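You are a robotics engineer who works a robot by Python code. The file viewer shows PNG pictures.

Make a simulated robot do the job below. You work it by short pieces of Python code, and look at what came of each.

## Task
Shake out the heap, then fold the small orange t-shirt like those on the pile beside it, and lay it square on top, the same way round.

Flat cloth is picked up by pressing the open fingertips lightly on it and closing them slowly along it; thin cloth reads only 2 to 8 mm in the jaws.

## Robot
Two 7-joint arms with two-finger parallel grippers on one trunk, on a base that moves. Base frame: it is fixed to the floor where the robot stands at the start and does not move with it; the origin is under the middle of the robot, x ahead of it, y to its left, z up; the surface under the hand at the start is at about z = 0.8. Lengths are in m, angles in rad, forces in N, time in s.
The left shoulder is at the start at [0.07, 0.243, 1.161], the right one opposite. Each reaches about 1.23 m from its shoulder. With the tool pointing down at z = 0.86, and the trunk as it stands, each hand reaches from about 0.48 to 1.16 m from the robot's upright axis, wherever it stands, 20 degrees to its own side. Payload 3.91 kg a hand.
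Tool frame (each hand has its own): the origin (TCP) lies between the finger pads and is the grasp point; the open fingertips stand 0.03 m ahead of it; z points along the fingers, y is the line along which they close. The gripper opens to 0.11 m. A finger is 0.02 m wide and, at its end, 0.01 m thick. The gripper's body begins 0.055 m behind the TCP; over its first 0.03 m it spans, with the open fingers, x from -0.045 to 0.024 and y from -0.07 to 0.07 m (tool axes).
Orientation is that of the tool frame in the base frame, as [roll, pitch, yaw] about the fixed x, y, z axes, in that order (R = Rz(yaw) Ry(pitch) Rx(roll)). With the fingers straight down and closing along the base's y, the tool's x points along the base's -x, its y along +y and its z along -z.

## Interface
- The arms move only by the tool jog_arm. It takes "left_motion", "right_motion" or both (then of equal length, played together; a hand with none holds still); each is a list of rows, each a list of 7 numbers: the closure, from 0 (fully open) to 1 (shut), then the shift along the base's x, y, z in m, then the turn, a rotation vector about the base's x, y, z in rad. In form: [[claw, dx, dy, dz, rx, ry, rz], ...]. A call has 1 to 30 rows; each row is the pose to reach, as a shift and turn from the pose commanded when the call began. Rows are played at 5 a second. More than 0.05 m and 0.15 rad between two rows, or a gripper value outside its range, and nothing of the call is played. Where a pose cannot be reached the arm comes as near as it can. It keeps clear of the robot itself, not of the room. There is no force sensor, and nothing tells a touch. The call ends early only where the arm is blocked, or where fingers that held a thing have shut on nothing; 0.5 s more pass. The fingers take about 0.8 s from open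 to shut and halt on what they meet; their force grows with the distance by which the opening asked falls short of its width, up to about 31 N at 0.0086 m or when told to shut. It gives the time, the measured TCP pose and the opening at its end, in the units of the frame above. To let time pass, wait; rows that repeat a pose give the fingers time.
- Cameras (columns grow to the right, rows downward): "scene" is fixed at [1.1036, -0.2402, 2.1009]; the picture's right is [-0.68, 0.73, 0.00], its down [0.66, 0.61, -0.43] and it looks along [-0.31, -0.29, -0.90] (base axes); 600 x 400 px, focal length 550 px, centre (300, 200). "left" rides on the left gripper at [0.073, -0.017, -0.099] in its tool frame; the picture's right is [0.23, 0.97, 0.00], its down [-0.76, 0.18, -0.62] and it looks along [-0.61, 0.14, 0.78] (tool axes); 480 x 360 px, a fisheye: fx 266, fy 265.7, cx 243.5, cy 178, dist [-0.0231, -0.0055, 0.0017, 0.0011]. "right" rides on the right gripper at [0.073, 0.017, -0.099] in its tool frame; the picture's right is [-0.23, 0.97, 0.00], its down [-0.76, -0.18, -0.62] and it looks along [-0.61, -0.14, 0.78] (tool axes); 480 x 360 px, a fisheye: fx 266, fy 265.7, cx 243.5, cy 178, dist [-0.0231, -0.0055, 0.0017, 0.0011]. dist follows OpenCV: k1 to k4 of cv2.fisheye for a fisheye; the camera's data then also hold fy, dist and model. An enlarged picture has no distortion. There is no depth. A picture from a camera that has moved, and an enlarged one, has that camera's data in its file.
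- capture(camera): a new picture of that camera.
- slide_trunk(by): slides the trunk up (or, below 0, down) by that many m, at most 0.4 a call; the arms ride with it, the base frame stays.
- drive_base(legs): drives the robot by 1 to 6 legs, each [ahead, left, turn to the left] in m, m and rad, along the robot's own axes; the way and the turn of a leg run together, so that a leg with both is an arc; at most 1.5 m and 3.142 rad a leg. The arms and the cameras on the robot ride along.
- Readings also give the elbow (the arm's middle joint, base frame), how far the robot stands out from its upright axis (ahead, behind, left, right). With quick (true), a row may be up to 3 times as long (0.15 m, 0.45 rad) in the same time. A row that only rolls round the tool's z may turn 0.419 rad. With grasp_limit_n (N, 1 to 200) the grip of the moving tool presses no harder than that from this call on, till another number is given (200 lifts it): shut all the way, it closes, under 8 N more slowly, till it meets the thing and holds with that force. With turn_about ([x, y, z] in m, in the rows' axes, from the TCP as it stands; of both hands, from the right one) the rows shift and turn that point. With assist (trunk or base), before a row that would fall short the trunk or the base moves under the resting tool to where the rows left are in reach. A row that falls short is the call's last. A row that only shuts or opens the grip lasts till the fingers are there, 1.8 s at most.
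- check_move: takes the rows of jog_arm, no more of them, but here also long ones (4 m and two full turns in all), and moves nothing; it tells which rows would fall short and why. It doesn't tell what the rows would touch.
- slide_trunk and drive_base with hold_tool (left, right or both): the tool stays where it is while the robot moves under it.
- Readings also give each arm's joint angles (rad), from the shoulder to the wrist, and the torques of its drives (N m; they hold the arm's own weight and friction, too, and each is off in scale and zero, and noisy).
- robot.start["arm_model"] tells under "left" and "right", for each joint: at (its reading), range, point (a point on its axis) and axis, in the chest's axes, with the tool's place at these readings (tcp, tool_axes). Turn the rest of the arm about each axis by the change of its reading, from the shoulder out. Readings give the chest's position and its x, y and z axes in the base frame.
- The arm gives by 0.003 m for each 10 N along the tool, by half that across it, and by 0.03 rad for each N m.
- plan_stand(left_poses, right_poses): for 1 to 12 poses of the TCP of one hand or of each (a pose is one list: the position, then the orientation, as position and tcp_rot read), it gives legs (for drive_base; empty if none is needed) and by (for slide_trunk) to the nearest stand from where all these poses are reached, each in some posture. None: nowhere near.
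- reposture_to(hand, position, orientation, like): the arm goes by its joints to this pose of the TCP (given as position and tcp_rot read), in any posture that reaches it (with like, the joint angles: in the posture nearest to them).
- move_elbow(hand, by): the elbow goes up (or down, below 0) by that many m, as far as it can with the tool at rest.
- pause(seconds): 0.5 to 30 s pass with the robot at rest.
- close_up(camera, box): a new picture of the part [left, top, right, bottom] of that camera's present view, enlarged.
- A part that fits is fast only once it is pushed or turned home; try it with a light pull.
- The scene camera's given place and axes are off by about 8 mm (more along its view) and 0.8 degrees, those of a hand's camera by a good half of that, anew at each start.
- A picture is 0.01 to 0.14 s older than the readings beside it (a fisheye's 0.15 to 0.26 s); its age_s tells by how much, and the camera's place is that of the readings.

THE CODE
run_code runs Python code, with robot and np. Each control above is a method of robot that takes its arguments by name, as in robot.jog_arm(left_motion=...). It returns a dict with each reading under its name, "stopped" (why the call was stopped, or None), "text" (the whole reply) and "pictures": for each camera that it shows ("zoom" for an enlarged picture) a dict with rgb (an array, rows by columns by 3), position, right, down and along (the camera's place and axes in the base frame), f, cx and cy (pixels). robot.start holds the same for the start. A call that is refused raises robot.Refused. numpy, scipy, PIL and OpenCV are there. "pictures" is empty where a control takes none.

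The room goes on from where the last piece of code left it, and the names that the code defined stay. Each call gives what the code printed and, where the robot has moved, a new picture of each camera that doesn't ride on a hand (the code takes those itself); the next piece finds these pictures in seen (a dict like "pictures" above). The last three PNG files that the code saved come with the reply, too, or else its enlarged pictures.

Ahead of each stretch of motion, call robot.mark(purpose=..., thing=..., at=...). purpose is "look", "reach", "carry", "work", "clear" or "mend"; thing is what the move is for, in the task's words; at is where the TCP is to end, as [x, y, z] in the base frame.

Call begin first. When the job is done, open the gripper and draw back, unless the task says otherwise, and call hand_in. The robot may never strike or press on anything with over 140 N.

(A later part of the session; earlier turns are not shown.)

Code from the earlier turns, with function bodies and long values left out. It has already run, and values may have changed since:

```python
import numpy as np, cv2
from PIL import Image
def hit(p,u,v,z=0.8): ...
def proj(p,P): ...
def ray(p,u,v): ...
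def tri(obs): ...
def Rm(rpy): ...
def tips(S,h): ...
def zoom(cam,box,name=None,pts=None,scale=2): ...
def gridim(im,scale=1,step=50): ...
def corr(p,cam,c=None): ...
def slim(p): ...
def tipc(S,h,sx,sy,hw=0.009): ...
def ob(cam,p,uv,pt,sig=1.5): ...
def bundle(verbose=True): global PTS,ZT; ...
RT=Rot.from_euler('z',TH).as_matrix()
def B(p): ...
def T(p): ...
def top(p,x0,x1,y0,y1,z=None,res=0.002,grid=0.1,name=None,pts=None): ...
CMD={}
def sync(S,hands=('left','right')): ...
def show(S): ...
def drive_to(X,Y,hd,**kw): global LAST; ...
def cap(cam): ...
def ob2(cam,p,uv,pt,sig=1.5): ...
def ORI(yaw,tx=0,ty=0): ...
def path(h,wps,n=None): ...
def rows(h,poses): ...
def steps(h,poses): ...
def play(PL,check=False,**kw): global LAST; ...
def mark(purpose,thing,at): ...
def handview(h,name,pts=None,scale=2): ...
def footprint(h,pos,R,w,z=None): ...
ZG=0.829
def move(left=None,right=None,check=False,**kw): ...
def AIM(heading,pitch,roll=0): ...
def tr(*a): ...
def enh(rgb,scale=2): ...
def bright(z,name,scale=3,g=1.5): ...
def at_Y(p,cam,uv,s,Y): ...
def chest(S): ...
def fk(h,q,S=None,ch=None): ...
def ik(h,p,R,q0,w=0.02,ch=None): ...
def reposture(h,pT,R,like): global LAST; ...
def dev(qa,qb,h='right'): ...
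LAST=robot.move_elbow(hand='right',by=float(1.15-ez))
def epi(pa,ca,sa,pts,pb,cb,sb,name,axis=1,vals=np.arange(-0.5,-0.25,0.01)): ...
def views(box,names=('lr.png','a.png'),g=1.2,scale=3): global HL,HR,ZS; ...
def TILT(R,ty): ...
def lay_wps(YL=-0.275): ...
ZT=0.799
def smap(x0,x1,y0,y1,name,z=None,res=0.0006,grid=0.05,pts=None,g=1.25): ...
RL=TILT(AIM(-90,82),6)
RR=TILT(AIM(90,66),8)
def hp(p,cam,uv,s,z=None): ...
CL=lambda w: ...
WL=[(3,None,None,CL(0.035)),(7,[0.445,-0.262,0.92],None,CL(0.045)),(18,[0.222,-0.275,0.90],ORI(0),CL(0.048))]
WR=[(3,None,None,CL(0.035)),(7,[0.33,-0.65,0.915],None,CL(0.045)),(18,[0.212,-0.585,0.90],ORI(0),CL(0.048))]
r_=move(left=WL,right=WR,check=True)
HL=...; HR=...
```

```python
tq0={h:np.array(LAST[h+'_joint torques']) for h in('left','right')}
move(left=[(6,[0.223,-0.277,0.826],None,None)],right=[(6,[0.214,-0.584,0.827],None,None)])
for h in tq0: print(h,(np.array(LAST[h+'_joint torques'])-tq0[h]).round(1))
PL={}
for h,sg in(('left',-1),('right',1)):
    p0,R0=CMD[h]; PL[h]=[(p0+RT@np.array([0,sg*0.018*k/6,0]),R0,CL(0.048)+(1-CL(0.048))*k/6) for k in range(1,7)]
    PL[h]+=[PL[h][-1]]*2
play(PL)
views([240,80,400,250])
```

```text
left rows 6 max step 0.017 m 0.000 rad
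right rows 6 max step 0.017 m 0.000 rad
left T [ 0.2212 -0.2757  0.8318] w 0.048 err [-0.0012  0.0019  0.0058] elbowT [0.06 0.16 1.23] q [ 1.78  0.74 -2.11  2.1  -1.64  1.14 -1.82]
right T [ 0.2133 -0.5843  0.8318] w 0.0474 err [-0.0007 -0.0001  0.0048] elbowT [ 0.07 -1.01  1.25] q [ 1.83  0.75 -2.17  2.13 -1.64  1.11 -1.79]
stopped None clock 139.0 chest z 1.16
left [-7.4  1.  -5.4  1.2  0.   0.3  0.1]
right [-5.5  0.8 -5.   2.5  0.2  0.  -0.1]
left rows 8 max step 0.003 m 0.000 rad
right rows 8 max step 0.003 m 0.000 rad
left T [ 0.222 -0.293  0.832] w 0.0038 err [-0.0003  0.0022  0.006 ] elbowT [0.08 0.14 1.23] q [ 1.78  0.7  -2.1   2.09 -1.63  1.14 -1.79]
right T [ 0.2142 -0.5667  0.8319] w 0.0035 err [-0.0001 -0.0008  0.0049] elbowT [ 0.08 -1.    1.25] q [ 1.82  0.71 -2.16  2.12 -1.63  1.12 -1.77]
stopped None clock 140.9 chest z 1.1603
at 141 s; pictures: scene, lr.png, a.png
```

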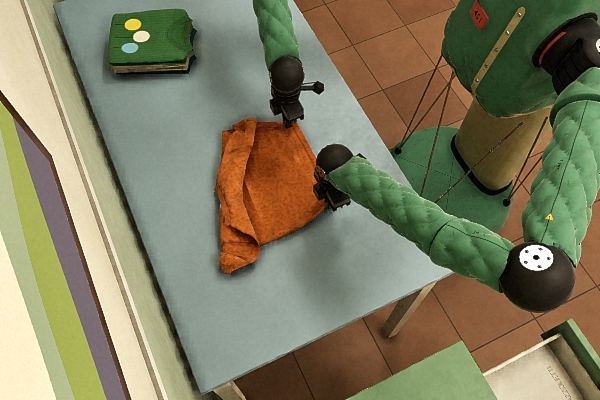

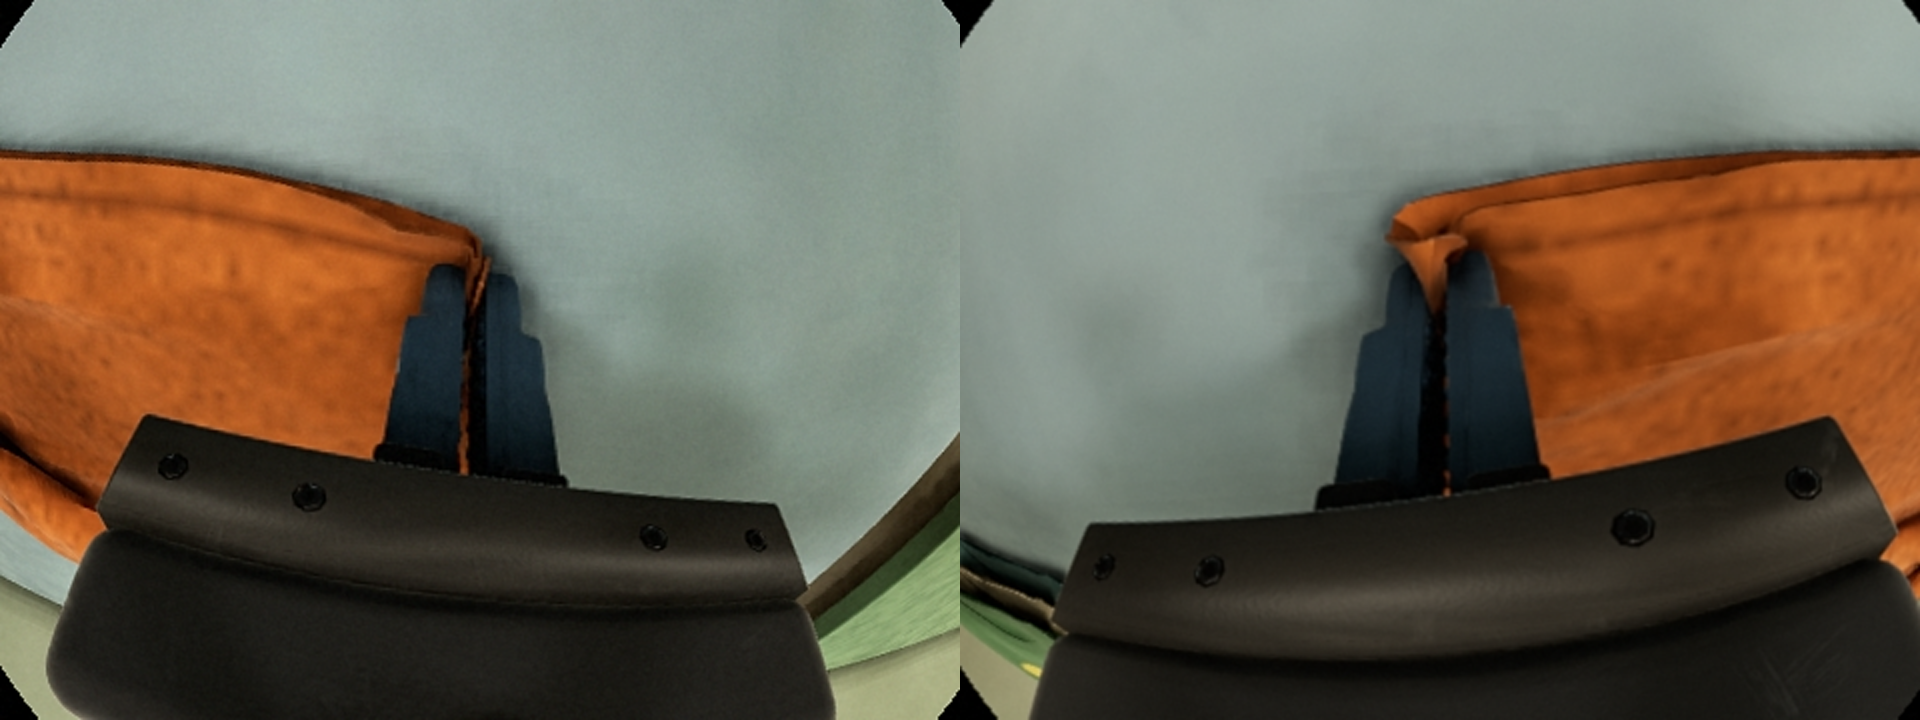

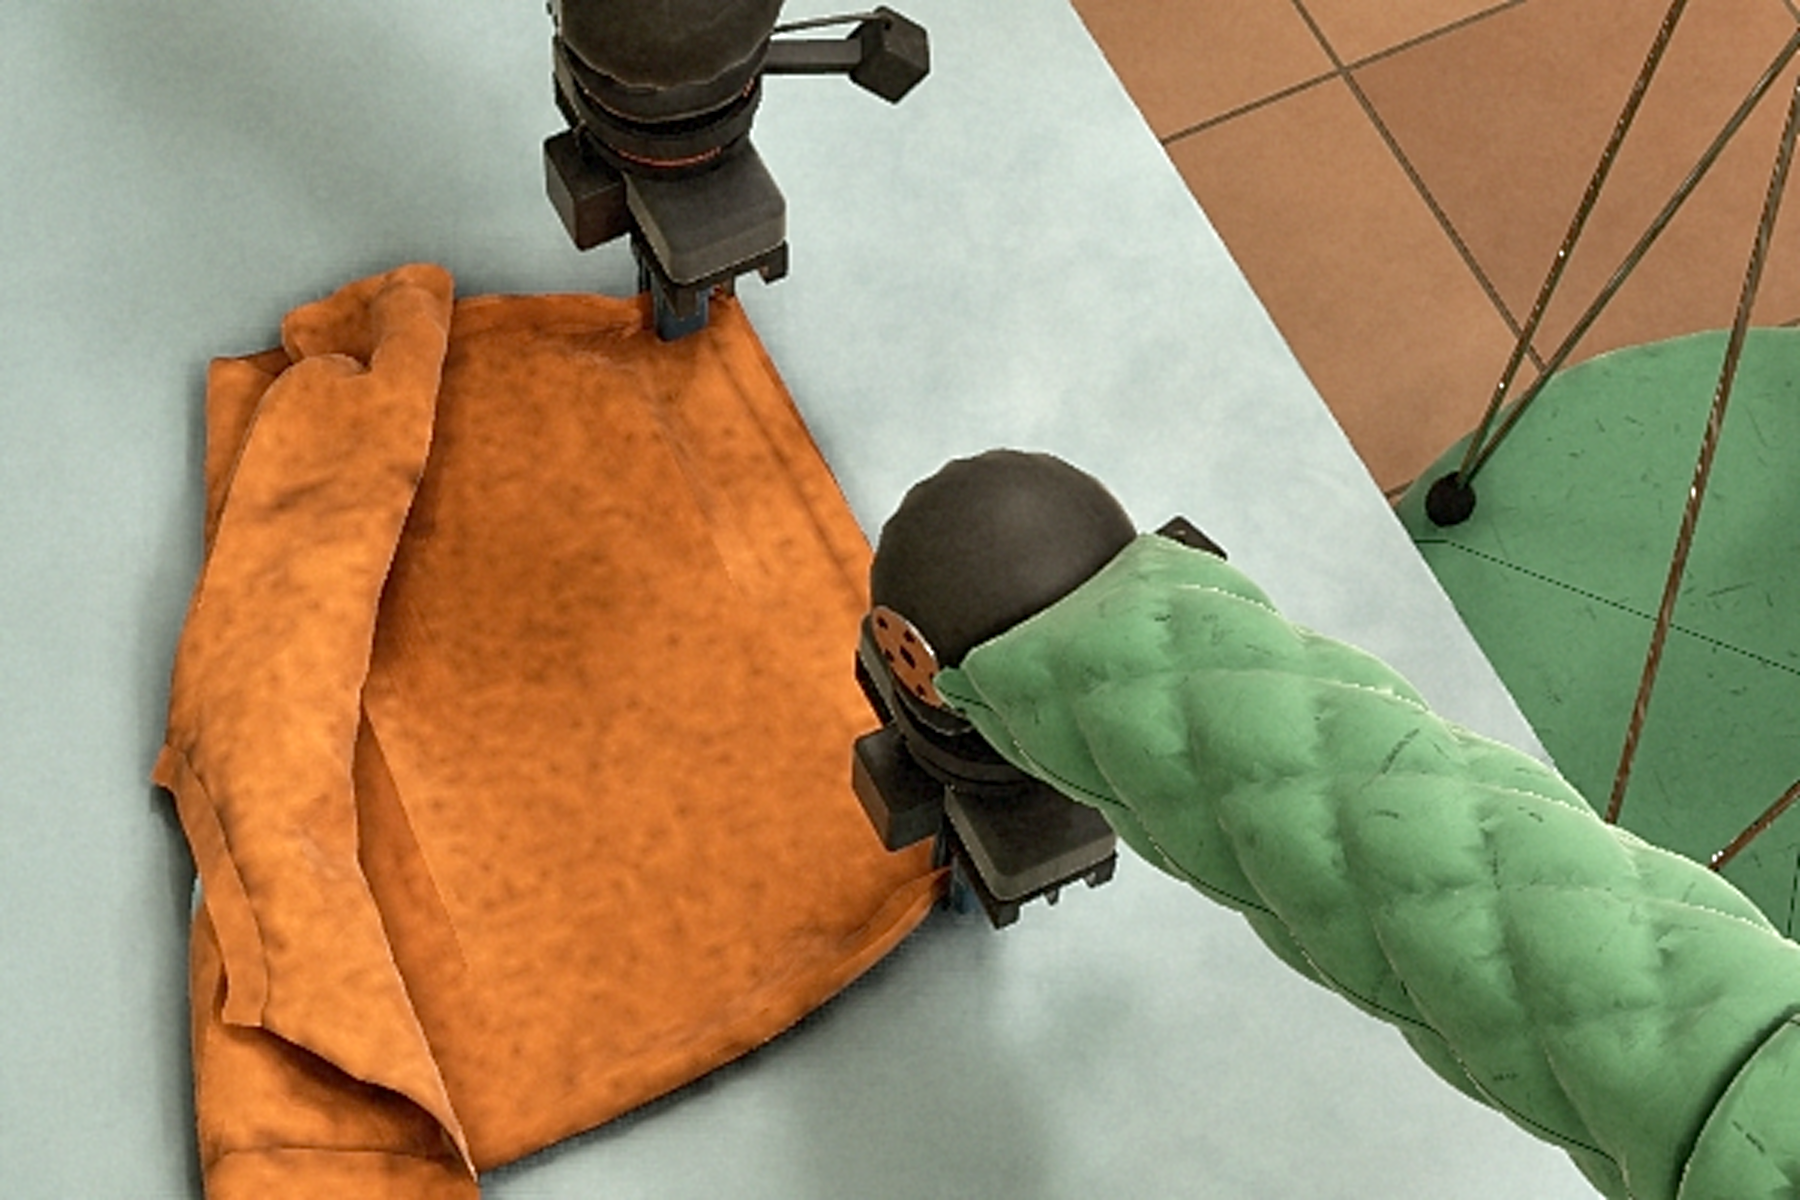

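```python
ZT=0.80
def both(pts,half=0.139,Yc=-0.43):
    return [(t,[X,Yc+half,z],ORI(0,0,ty),None) for t,X,z,ty in pts],[(t,[X,Yc-half,z],ORI(0,0,ty),None) for t,X,z,ty in pts]
up=[(3,0.225,0.88,0),(9,0.33,1.08,0),(17,0.50,1.36,0)]
down=[(21,0.585,1.31,-5),(25,0.55,1.23,-3),(30,0.40,1.09,0),(35,0.24,0.96,0),(40,0.115,0.865,3),(44,0.075,0.838,5)]
r_=move(*both(up+down),check=True)
if 'every row' in r_['text']:
    mark('work','shake out the orange t-shirt',[0.50,-0.29,1.36])
    move(*both(up))
    seq=[(0,0,0.07),(0,0,0.07),(0,0,-0.04),(0,0,-0.04),(0,0,0.07),(0,0,0.07),(0,0,-0.02),(0,0,-0.02)]
    PL={h:[(CMD[h][0]+RT@np.array(s),CMD[h][1],1.0) for s in seq] for h in('left','right')}
    if 'every row' in play(PL,check=True)['text']: play(PL,quick=True)
    views([100,0,340,260])
```

```text
left rows 46 max step 0.049 m 0.030 rad
right rows 46 max step 0.049 m 0.030 rad
every row is in reach
left rows 19 max step 0.049 m 0.000 rad
right rows 19 max step 0.049 m 0.000 rad
left T [ 0.4988 -0.2897  1.3612] w 0.0038 err [-0.0007  0.0016  0.0012] elbowT [ 0.09 -0.01  1.43] q [ 2.14  0.39 -1.81  1.09 -1.1   1.79 -2.46]
right T [ 0.5001 -0.569   1.3604] w 0.0035 err [ 0.0001 -0.      0.0004] elbowT [ 0.09 -0.85  1.44] q [ 2.17  0.41 -1.86  1.11 -1.08  1.78 -2.46]
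stopped None clock 145.2 chest z 1.1604
left rows 8 max step 0.110 m 0.000 rad
right rows 8 max step 0.110 m 0.000 rad
every row is in reach
left rows 8 max step 0.110 m 0.000 rad
right rows 8 max step 0.110 m 0.000 rad
left T [ 0.5043 -0.2893  1.3373] w 0.0038 err [ 0.0046  0.     -0.0027] elbowT [ 0.09 -0.01  1.42] q [ 2.12  0.4  -1.83  1.11 -1.1   1.76 -2.46]
right T [ 0.506  -0.5694  1.336 ] w 0.0035 err [ 0.0054 -0.0025 -0.004 ] elbowT [ 0.09 -0.85  1.43] q [ 2.15  0.42 -1.87  1.13 -1.09  1.74 -2.46]
stopped None clock 148.4 chest z 1.1602
at 150 s; pictures: scene, lr.png, a.png
```

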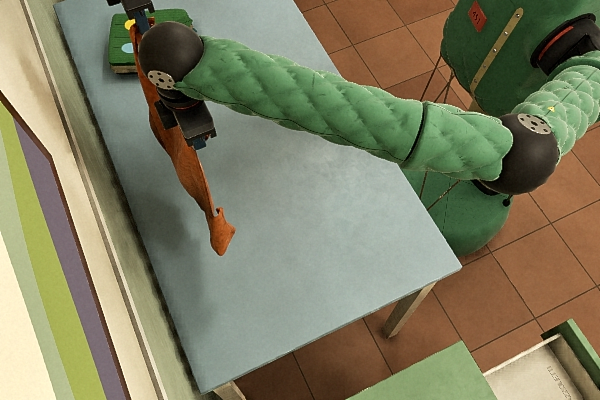

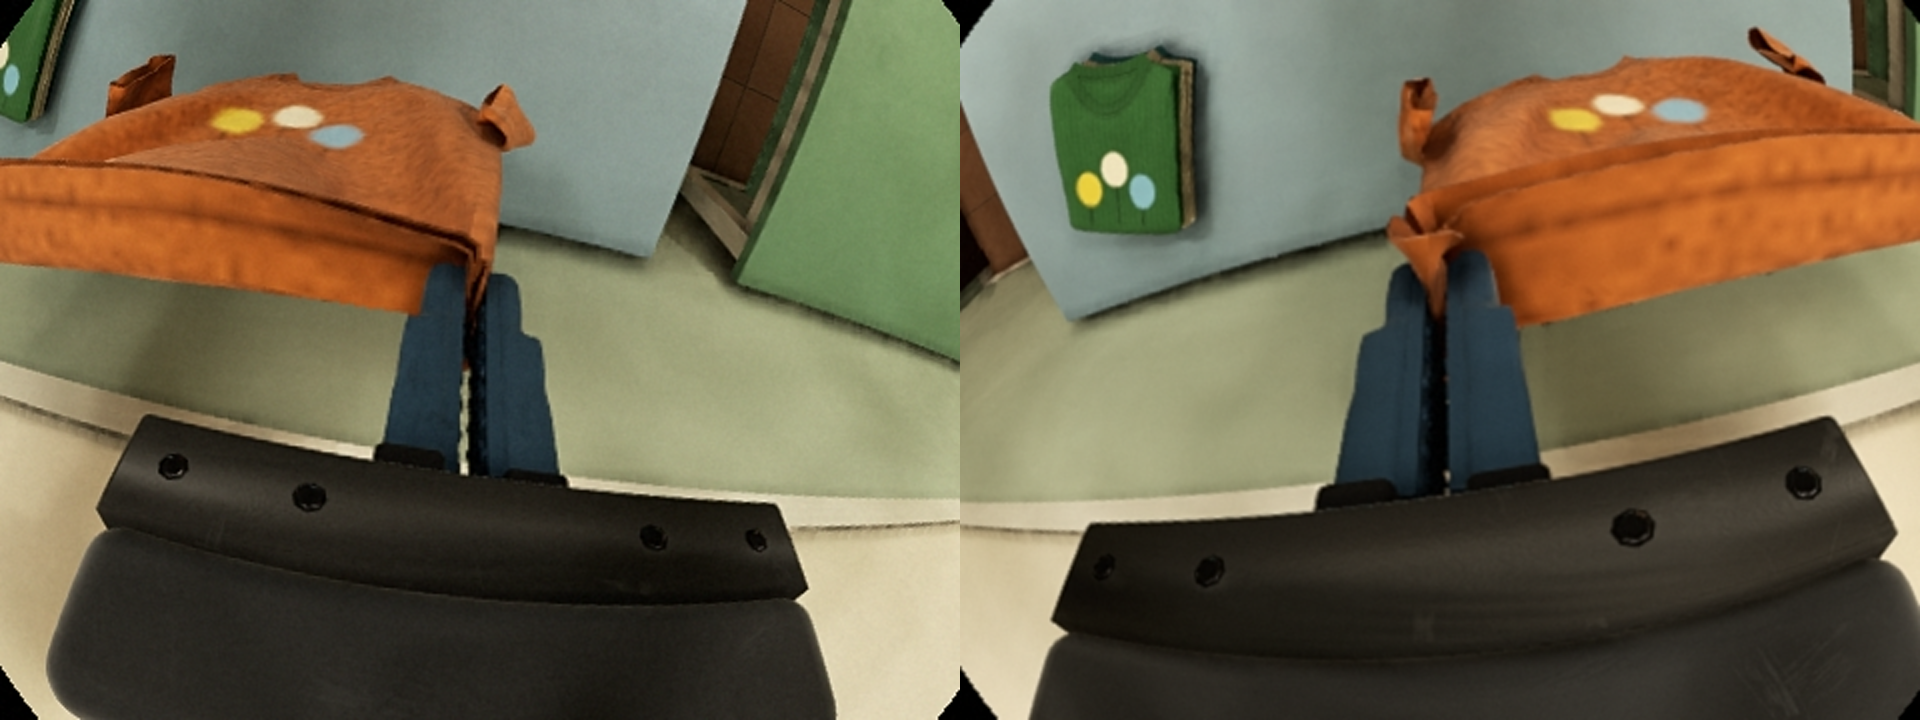

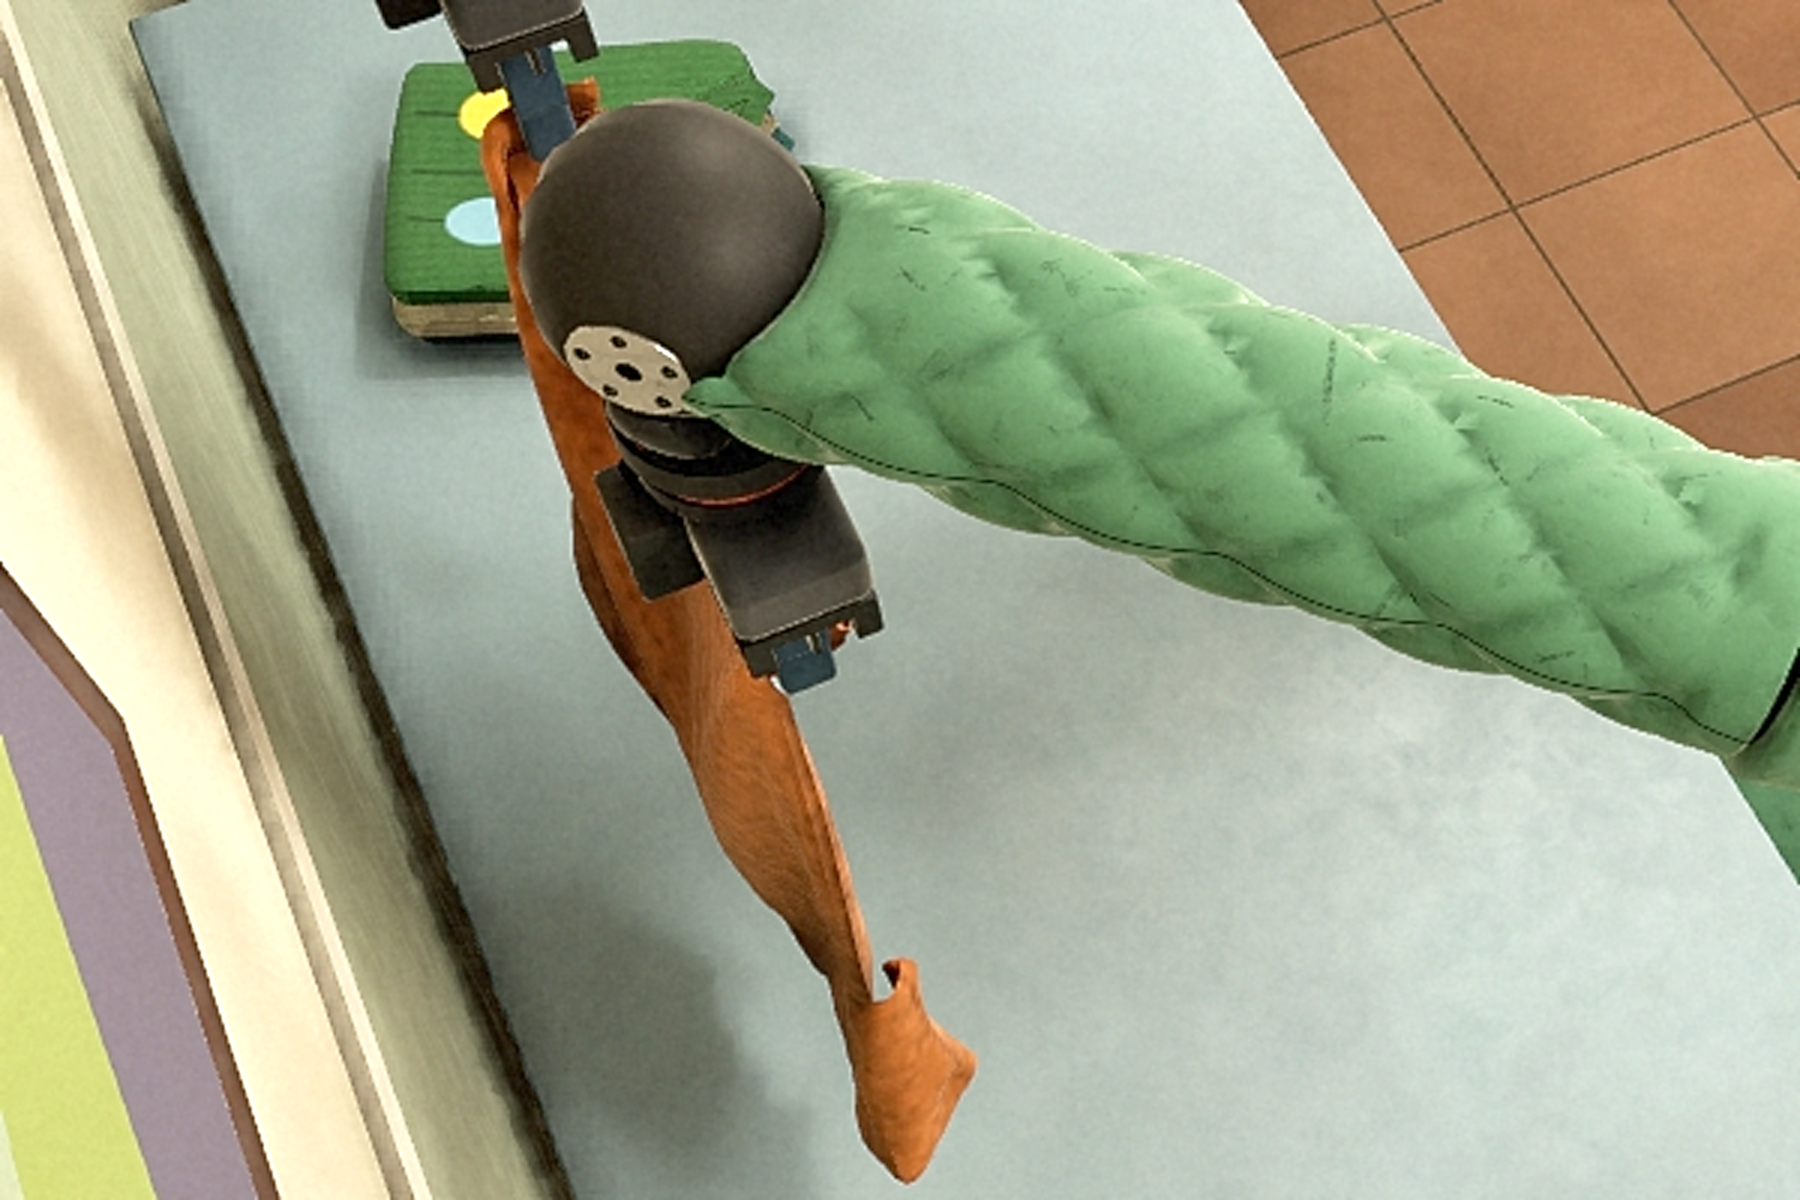

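```python
a1=zoom('left',[220,25,290,90]); a2=zoom('right',[375,0,450,60]); b1=zoom('left',[40,10,110,70]); b2=zoom('right',[195,25,265,95])
Image.fromarray(np.vstack([np.hstack([bright(a1,None,1.5,1.3),bright(a2,None,1.5,1.3)]),np.hstack([bright(b1,None,1.5,1.3),bright(b2,None,1.5,1.3)])])).save('a.png')
zz=zoom('scene',[190,195,260,262]); bright(zz,'b.png',2,1.3)
# pile seen from the right hand
PR=zoom('right',[30,10,140,130]); bright(PR,'c.png',2,1.1);
```

```text
at 151 s; pictures: a.png, b.png, c.png
```

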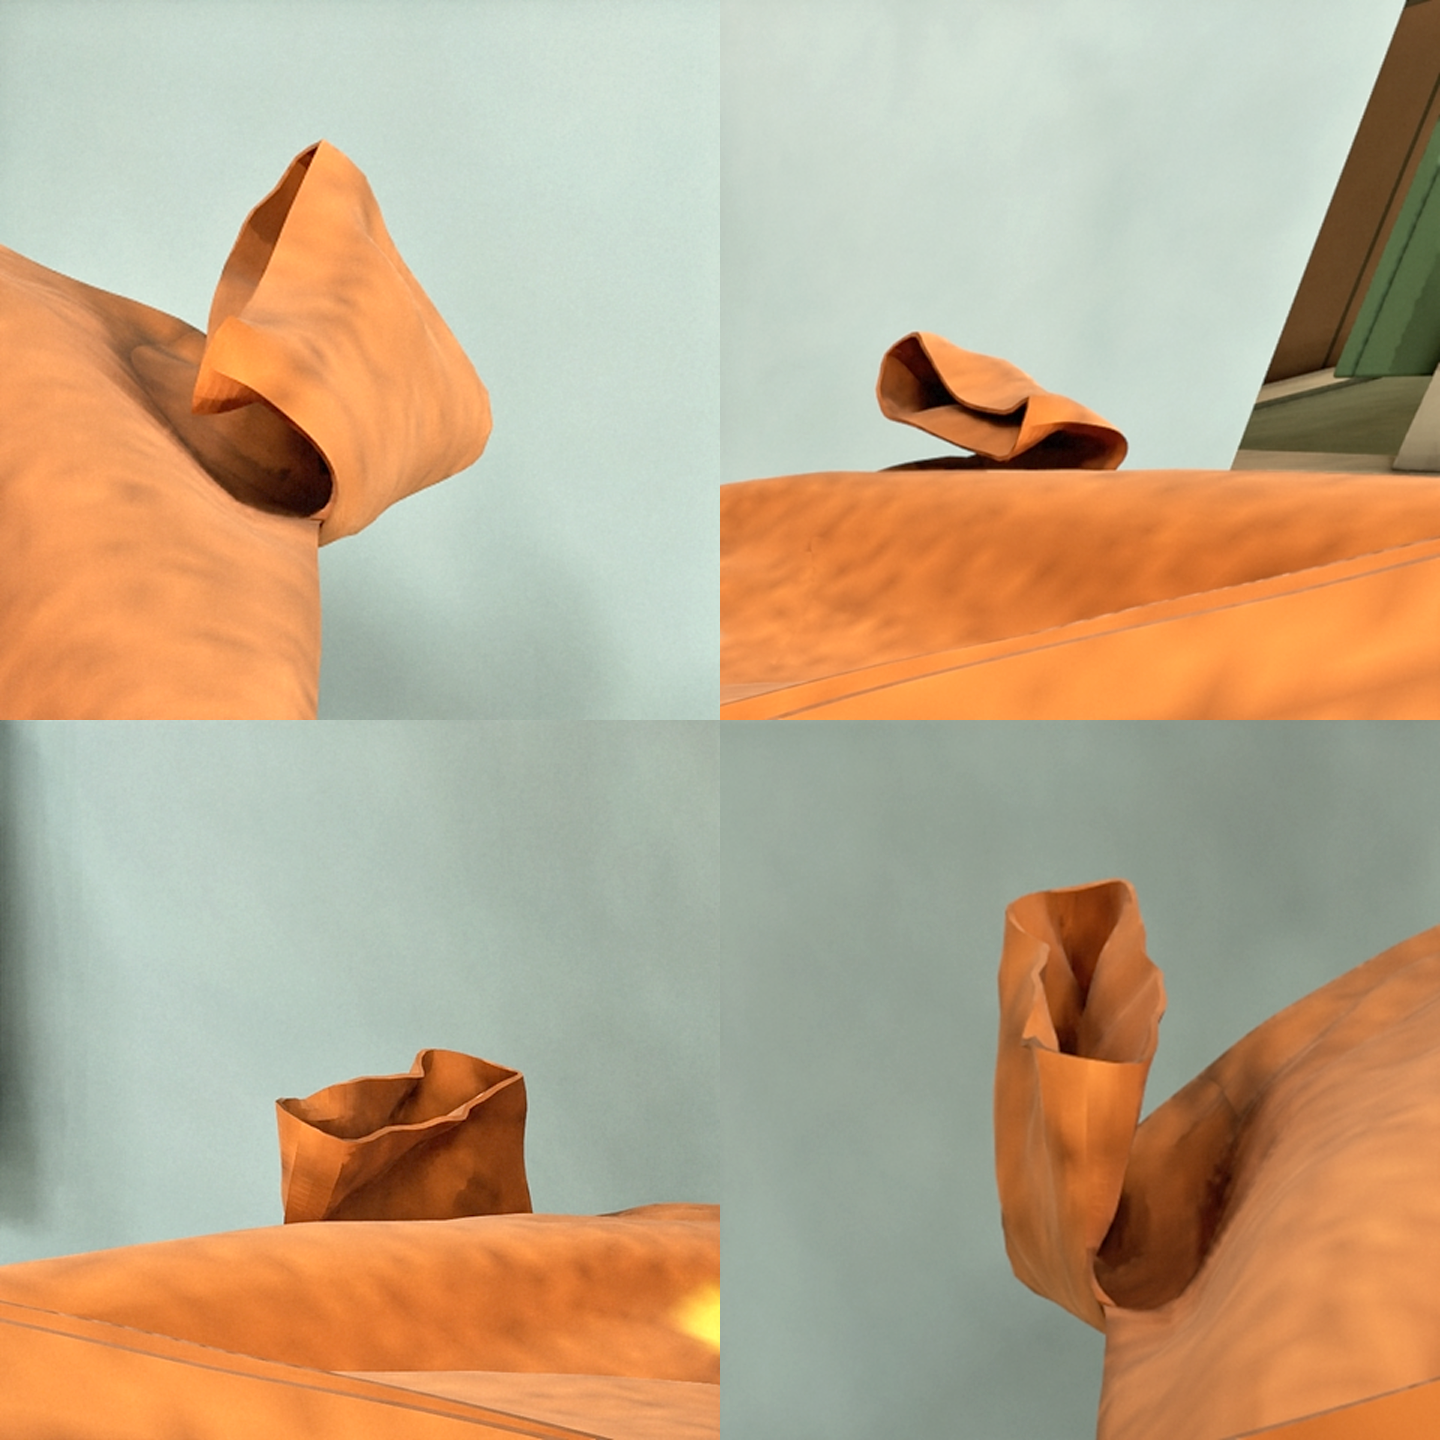

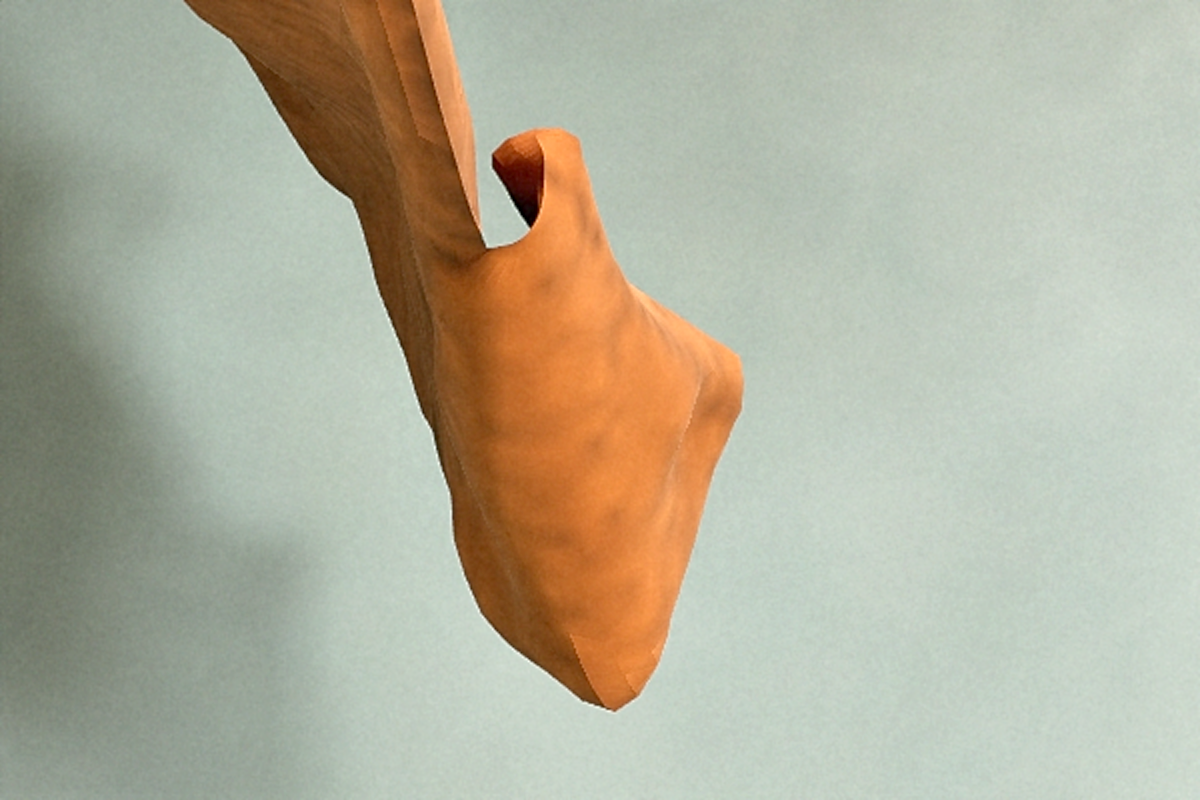

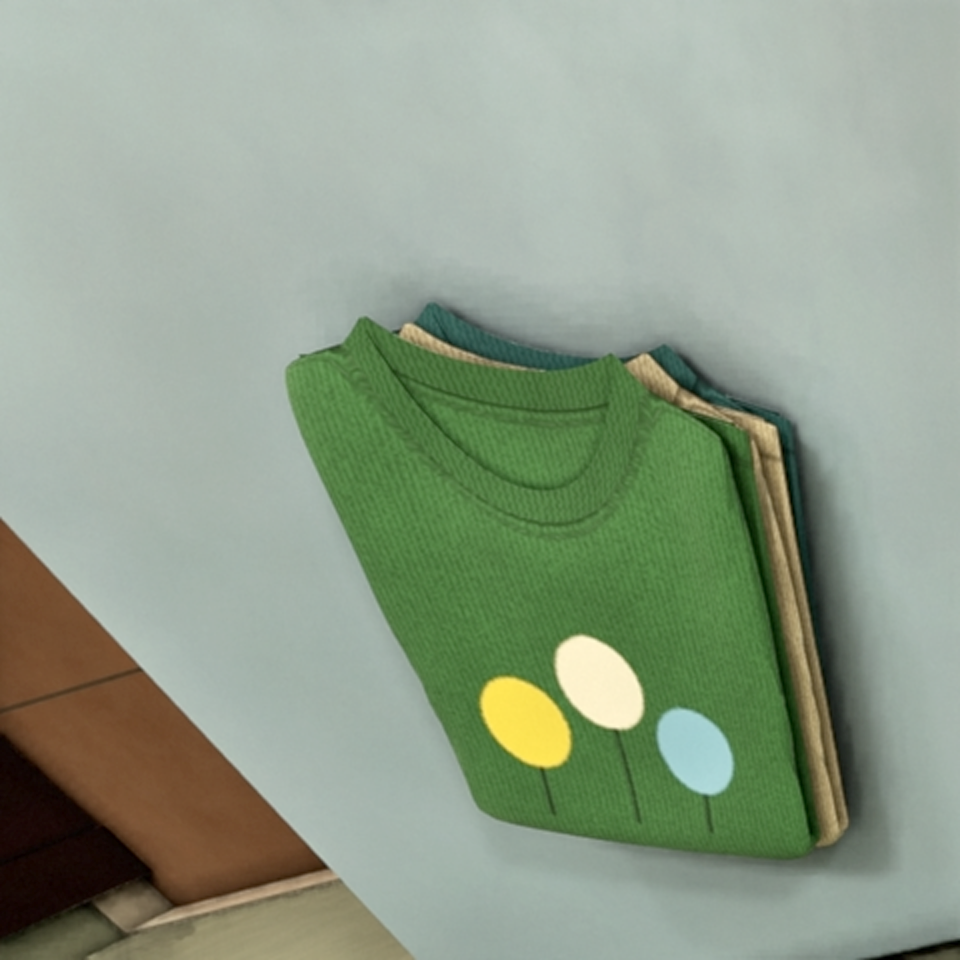

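```python
def both(pts,half=0.139):
    return [(t,[X,Yc+half,z],ORI(0,0,ty),None) for t,X,Yc,z,ty in pts],[(t,[X,Yc-half,z],ORI(0,0,ty),None) for t,X,Yc,z,ty in pts]
W=both([(6,0.585,-0.40,1.30,-5),(10,0.555,-0.41,1.225,-3),(14,0.49,-0.44,1.165,0)],0.141)
r_=move(*W,check=True)
if 'every row' in r_['text']:
    mark('work','lay the orange t-shirt flat, face down',[0.075,-0.29,0.838])
    move(*W)
    views([100,40,340,300])
```

```text
left rows 14 max step 0.031 m 0.020 rad
right rows 14 max step 0.031 m 0.020 rad
every row is in reach
left rows 14 max step 0.031 m 0.020 rad
right rows 14 max step 0.031 m 0.020 rad
left T [ 0.4884 -0.2978  1.1672] w 0.0038 err [-0.0011  0.0017  0.0022] elbowT [0.1  0.04 1.36] q [ 2.01  0.48 -1.88  1.36 -1.18  1.55 -2.33]
right T [ 0.4897 -0.5819  1.1658] w 0.0035 err [-0.0006 -0.0008  0.0008] elbowT [ 0.1  -0.91  1.37] q [ 2.04  0.53 -1.93  1.39 -1.17  1.54 -2.35]
stopped None clock 155.2 chest z 1.1599
at 156 s; pictures: scene, lr.png, a.png
```

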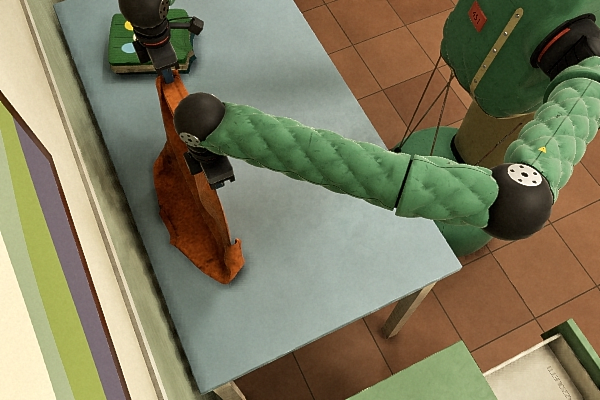

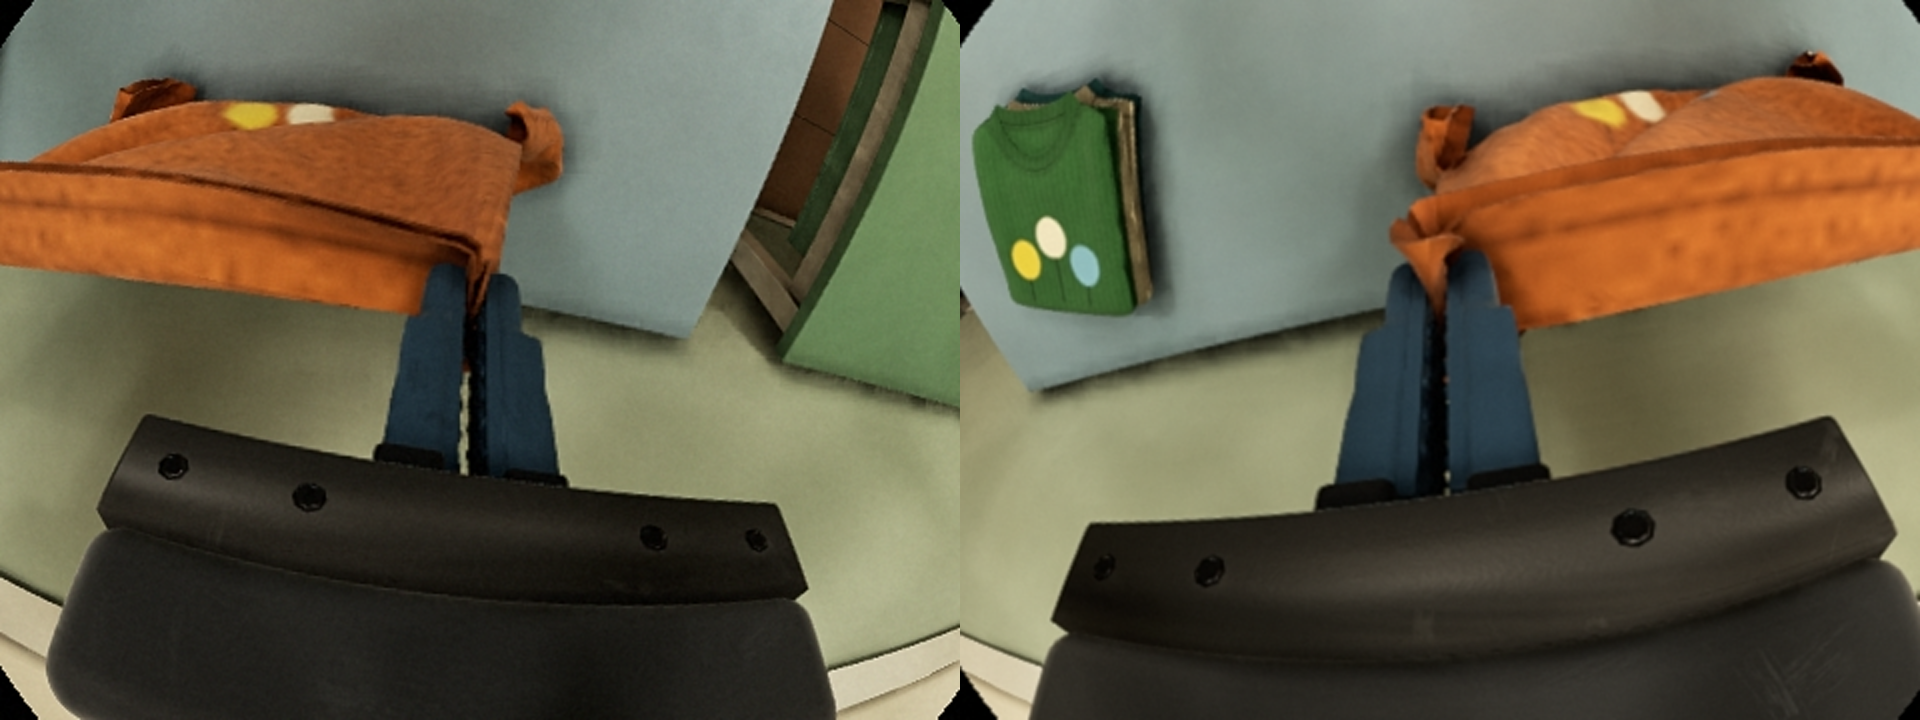

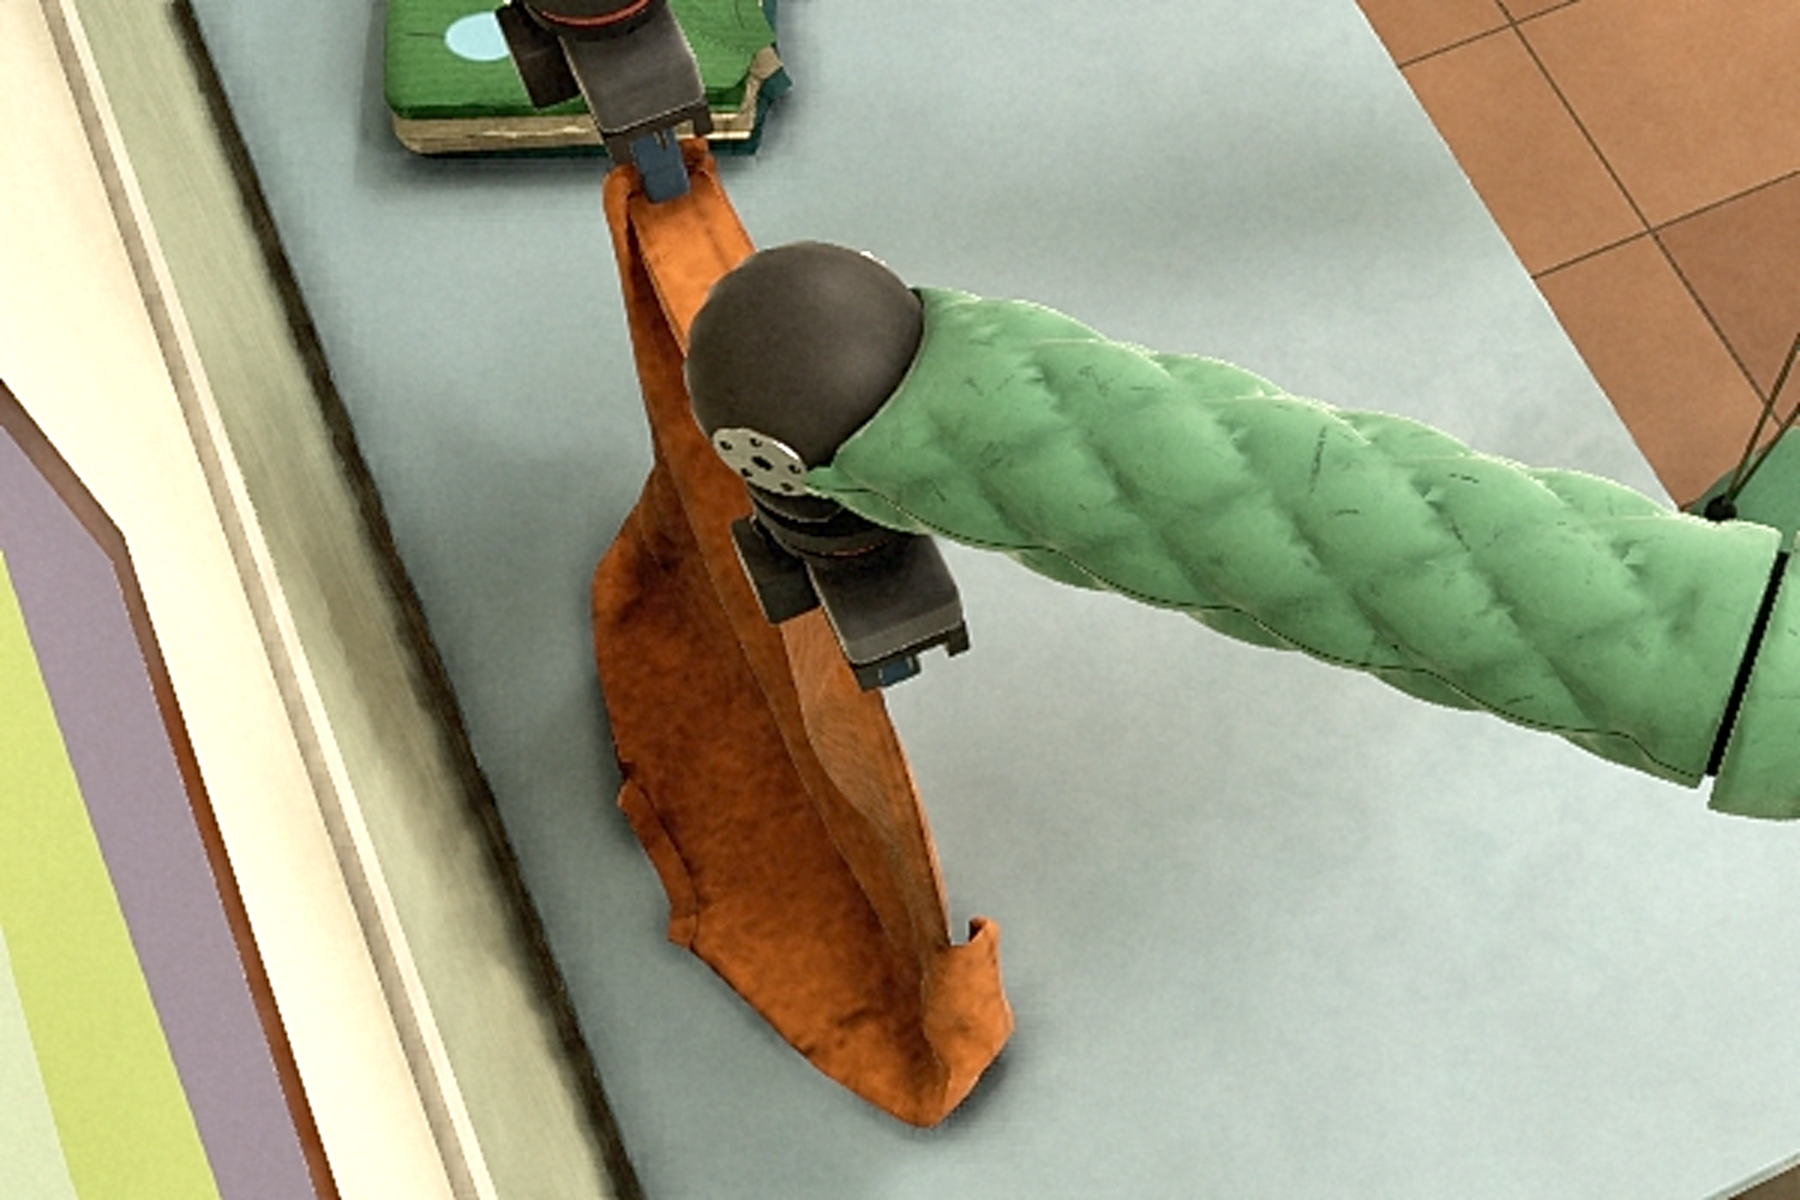

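```python
W=both([(5,0.385,-0.44,1.075,0),(10,0.25,-0.435,0.96,0),(15,0.13,-0.43,0.868,3),(20,0.085,-0.43,0.836,4)],0.141)
r_=move(*W,check=True)
if 'every row' in r_['text']:
    move(*W)
    HL,a_=handview('left',None); HR,b_=handview('right',None); Image.fromarray(np.hstack([a_,b_])).save('lr.png')
    smap(0.02,0.62,-0.75,-0.12,'a.png',res=0.0005);
```

```text
left rows 20 max step 0.037 m 0.014 rad
right rows 20 max step 0.037 m 0.014 rad
every row is in reach
left rows 20 max step 0.037 m 0.014 rad
right rows 20 max step 0.037 m 0.014 rad
left T [ 0.0832 -0.2873  0.8383] w 0.0038 err [-0.0011  0.0022  0.0023] elbowT [0.05 0.17 1.24] q [ 1.8   0.76 -2.14  2.36 -1.68  1.16 -1.59]
right T [ 0.0845 -0.5711  0.8361] w 0.0035 err [-0.0005  0.0001  0.0001] elbowT [ 0.06 -1.02  1.25] q [ 1.84  0.77 -2.19  2.37 -1.68  1.13 -1.58]
stopped None clock 160.7 chest z 1.1604
at 161 s; pictures: scene, lr.png, a.png
```

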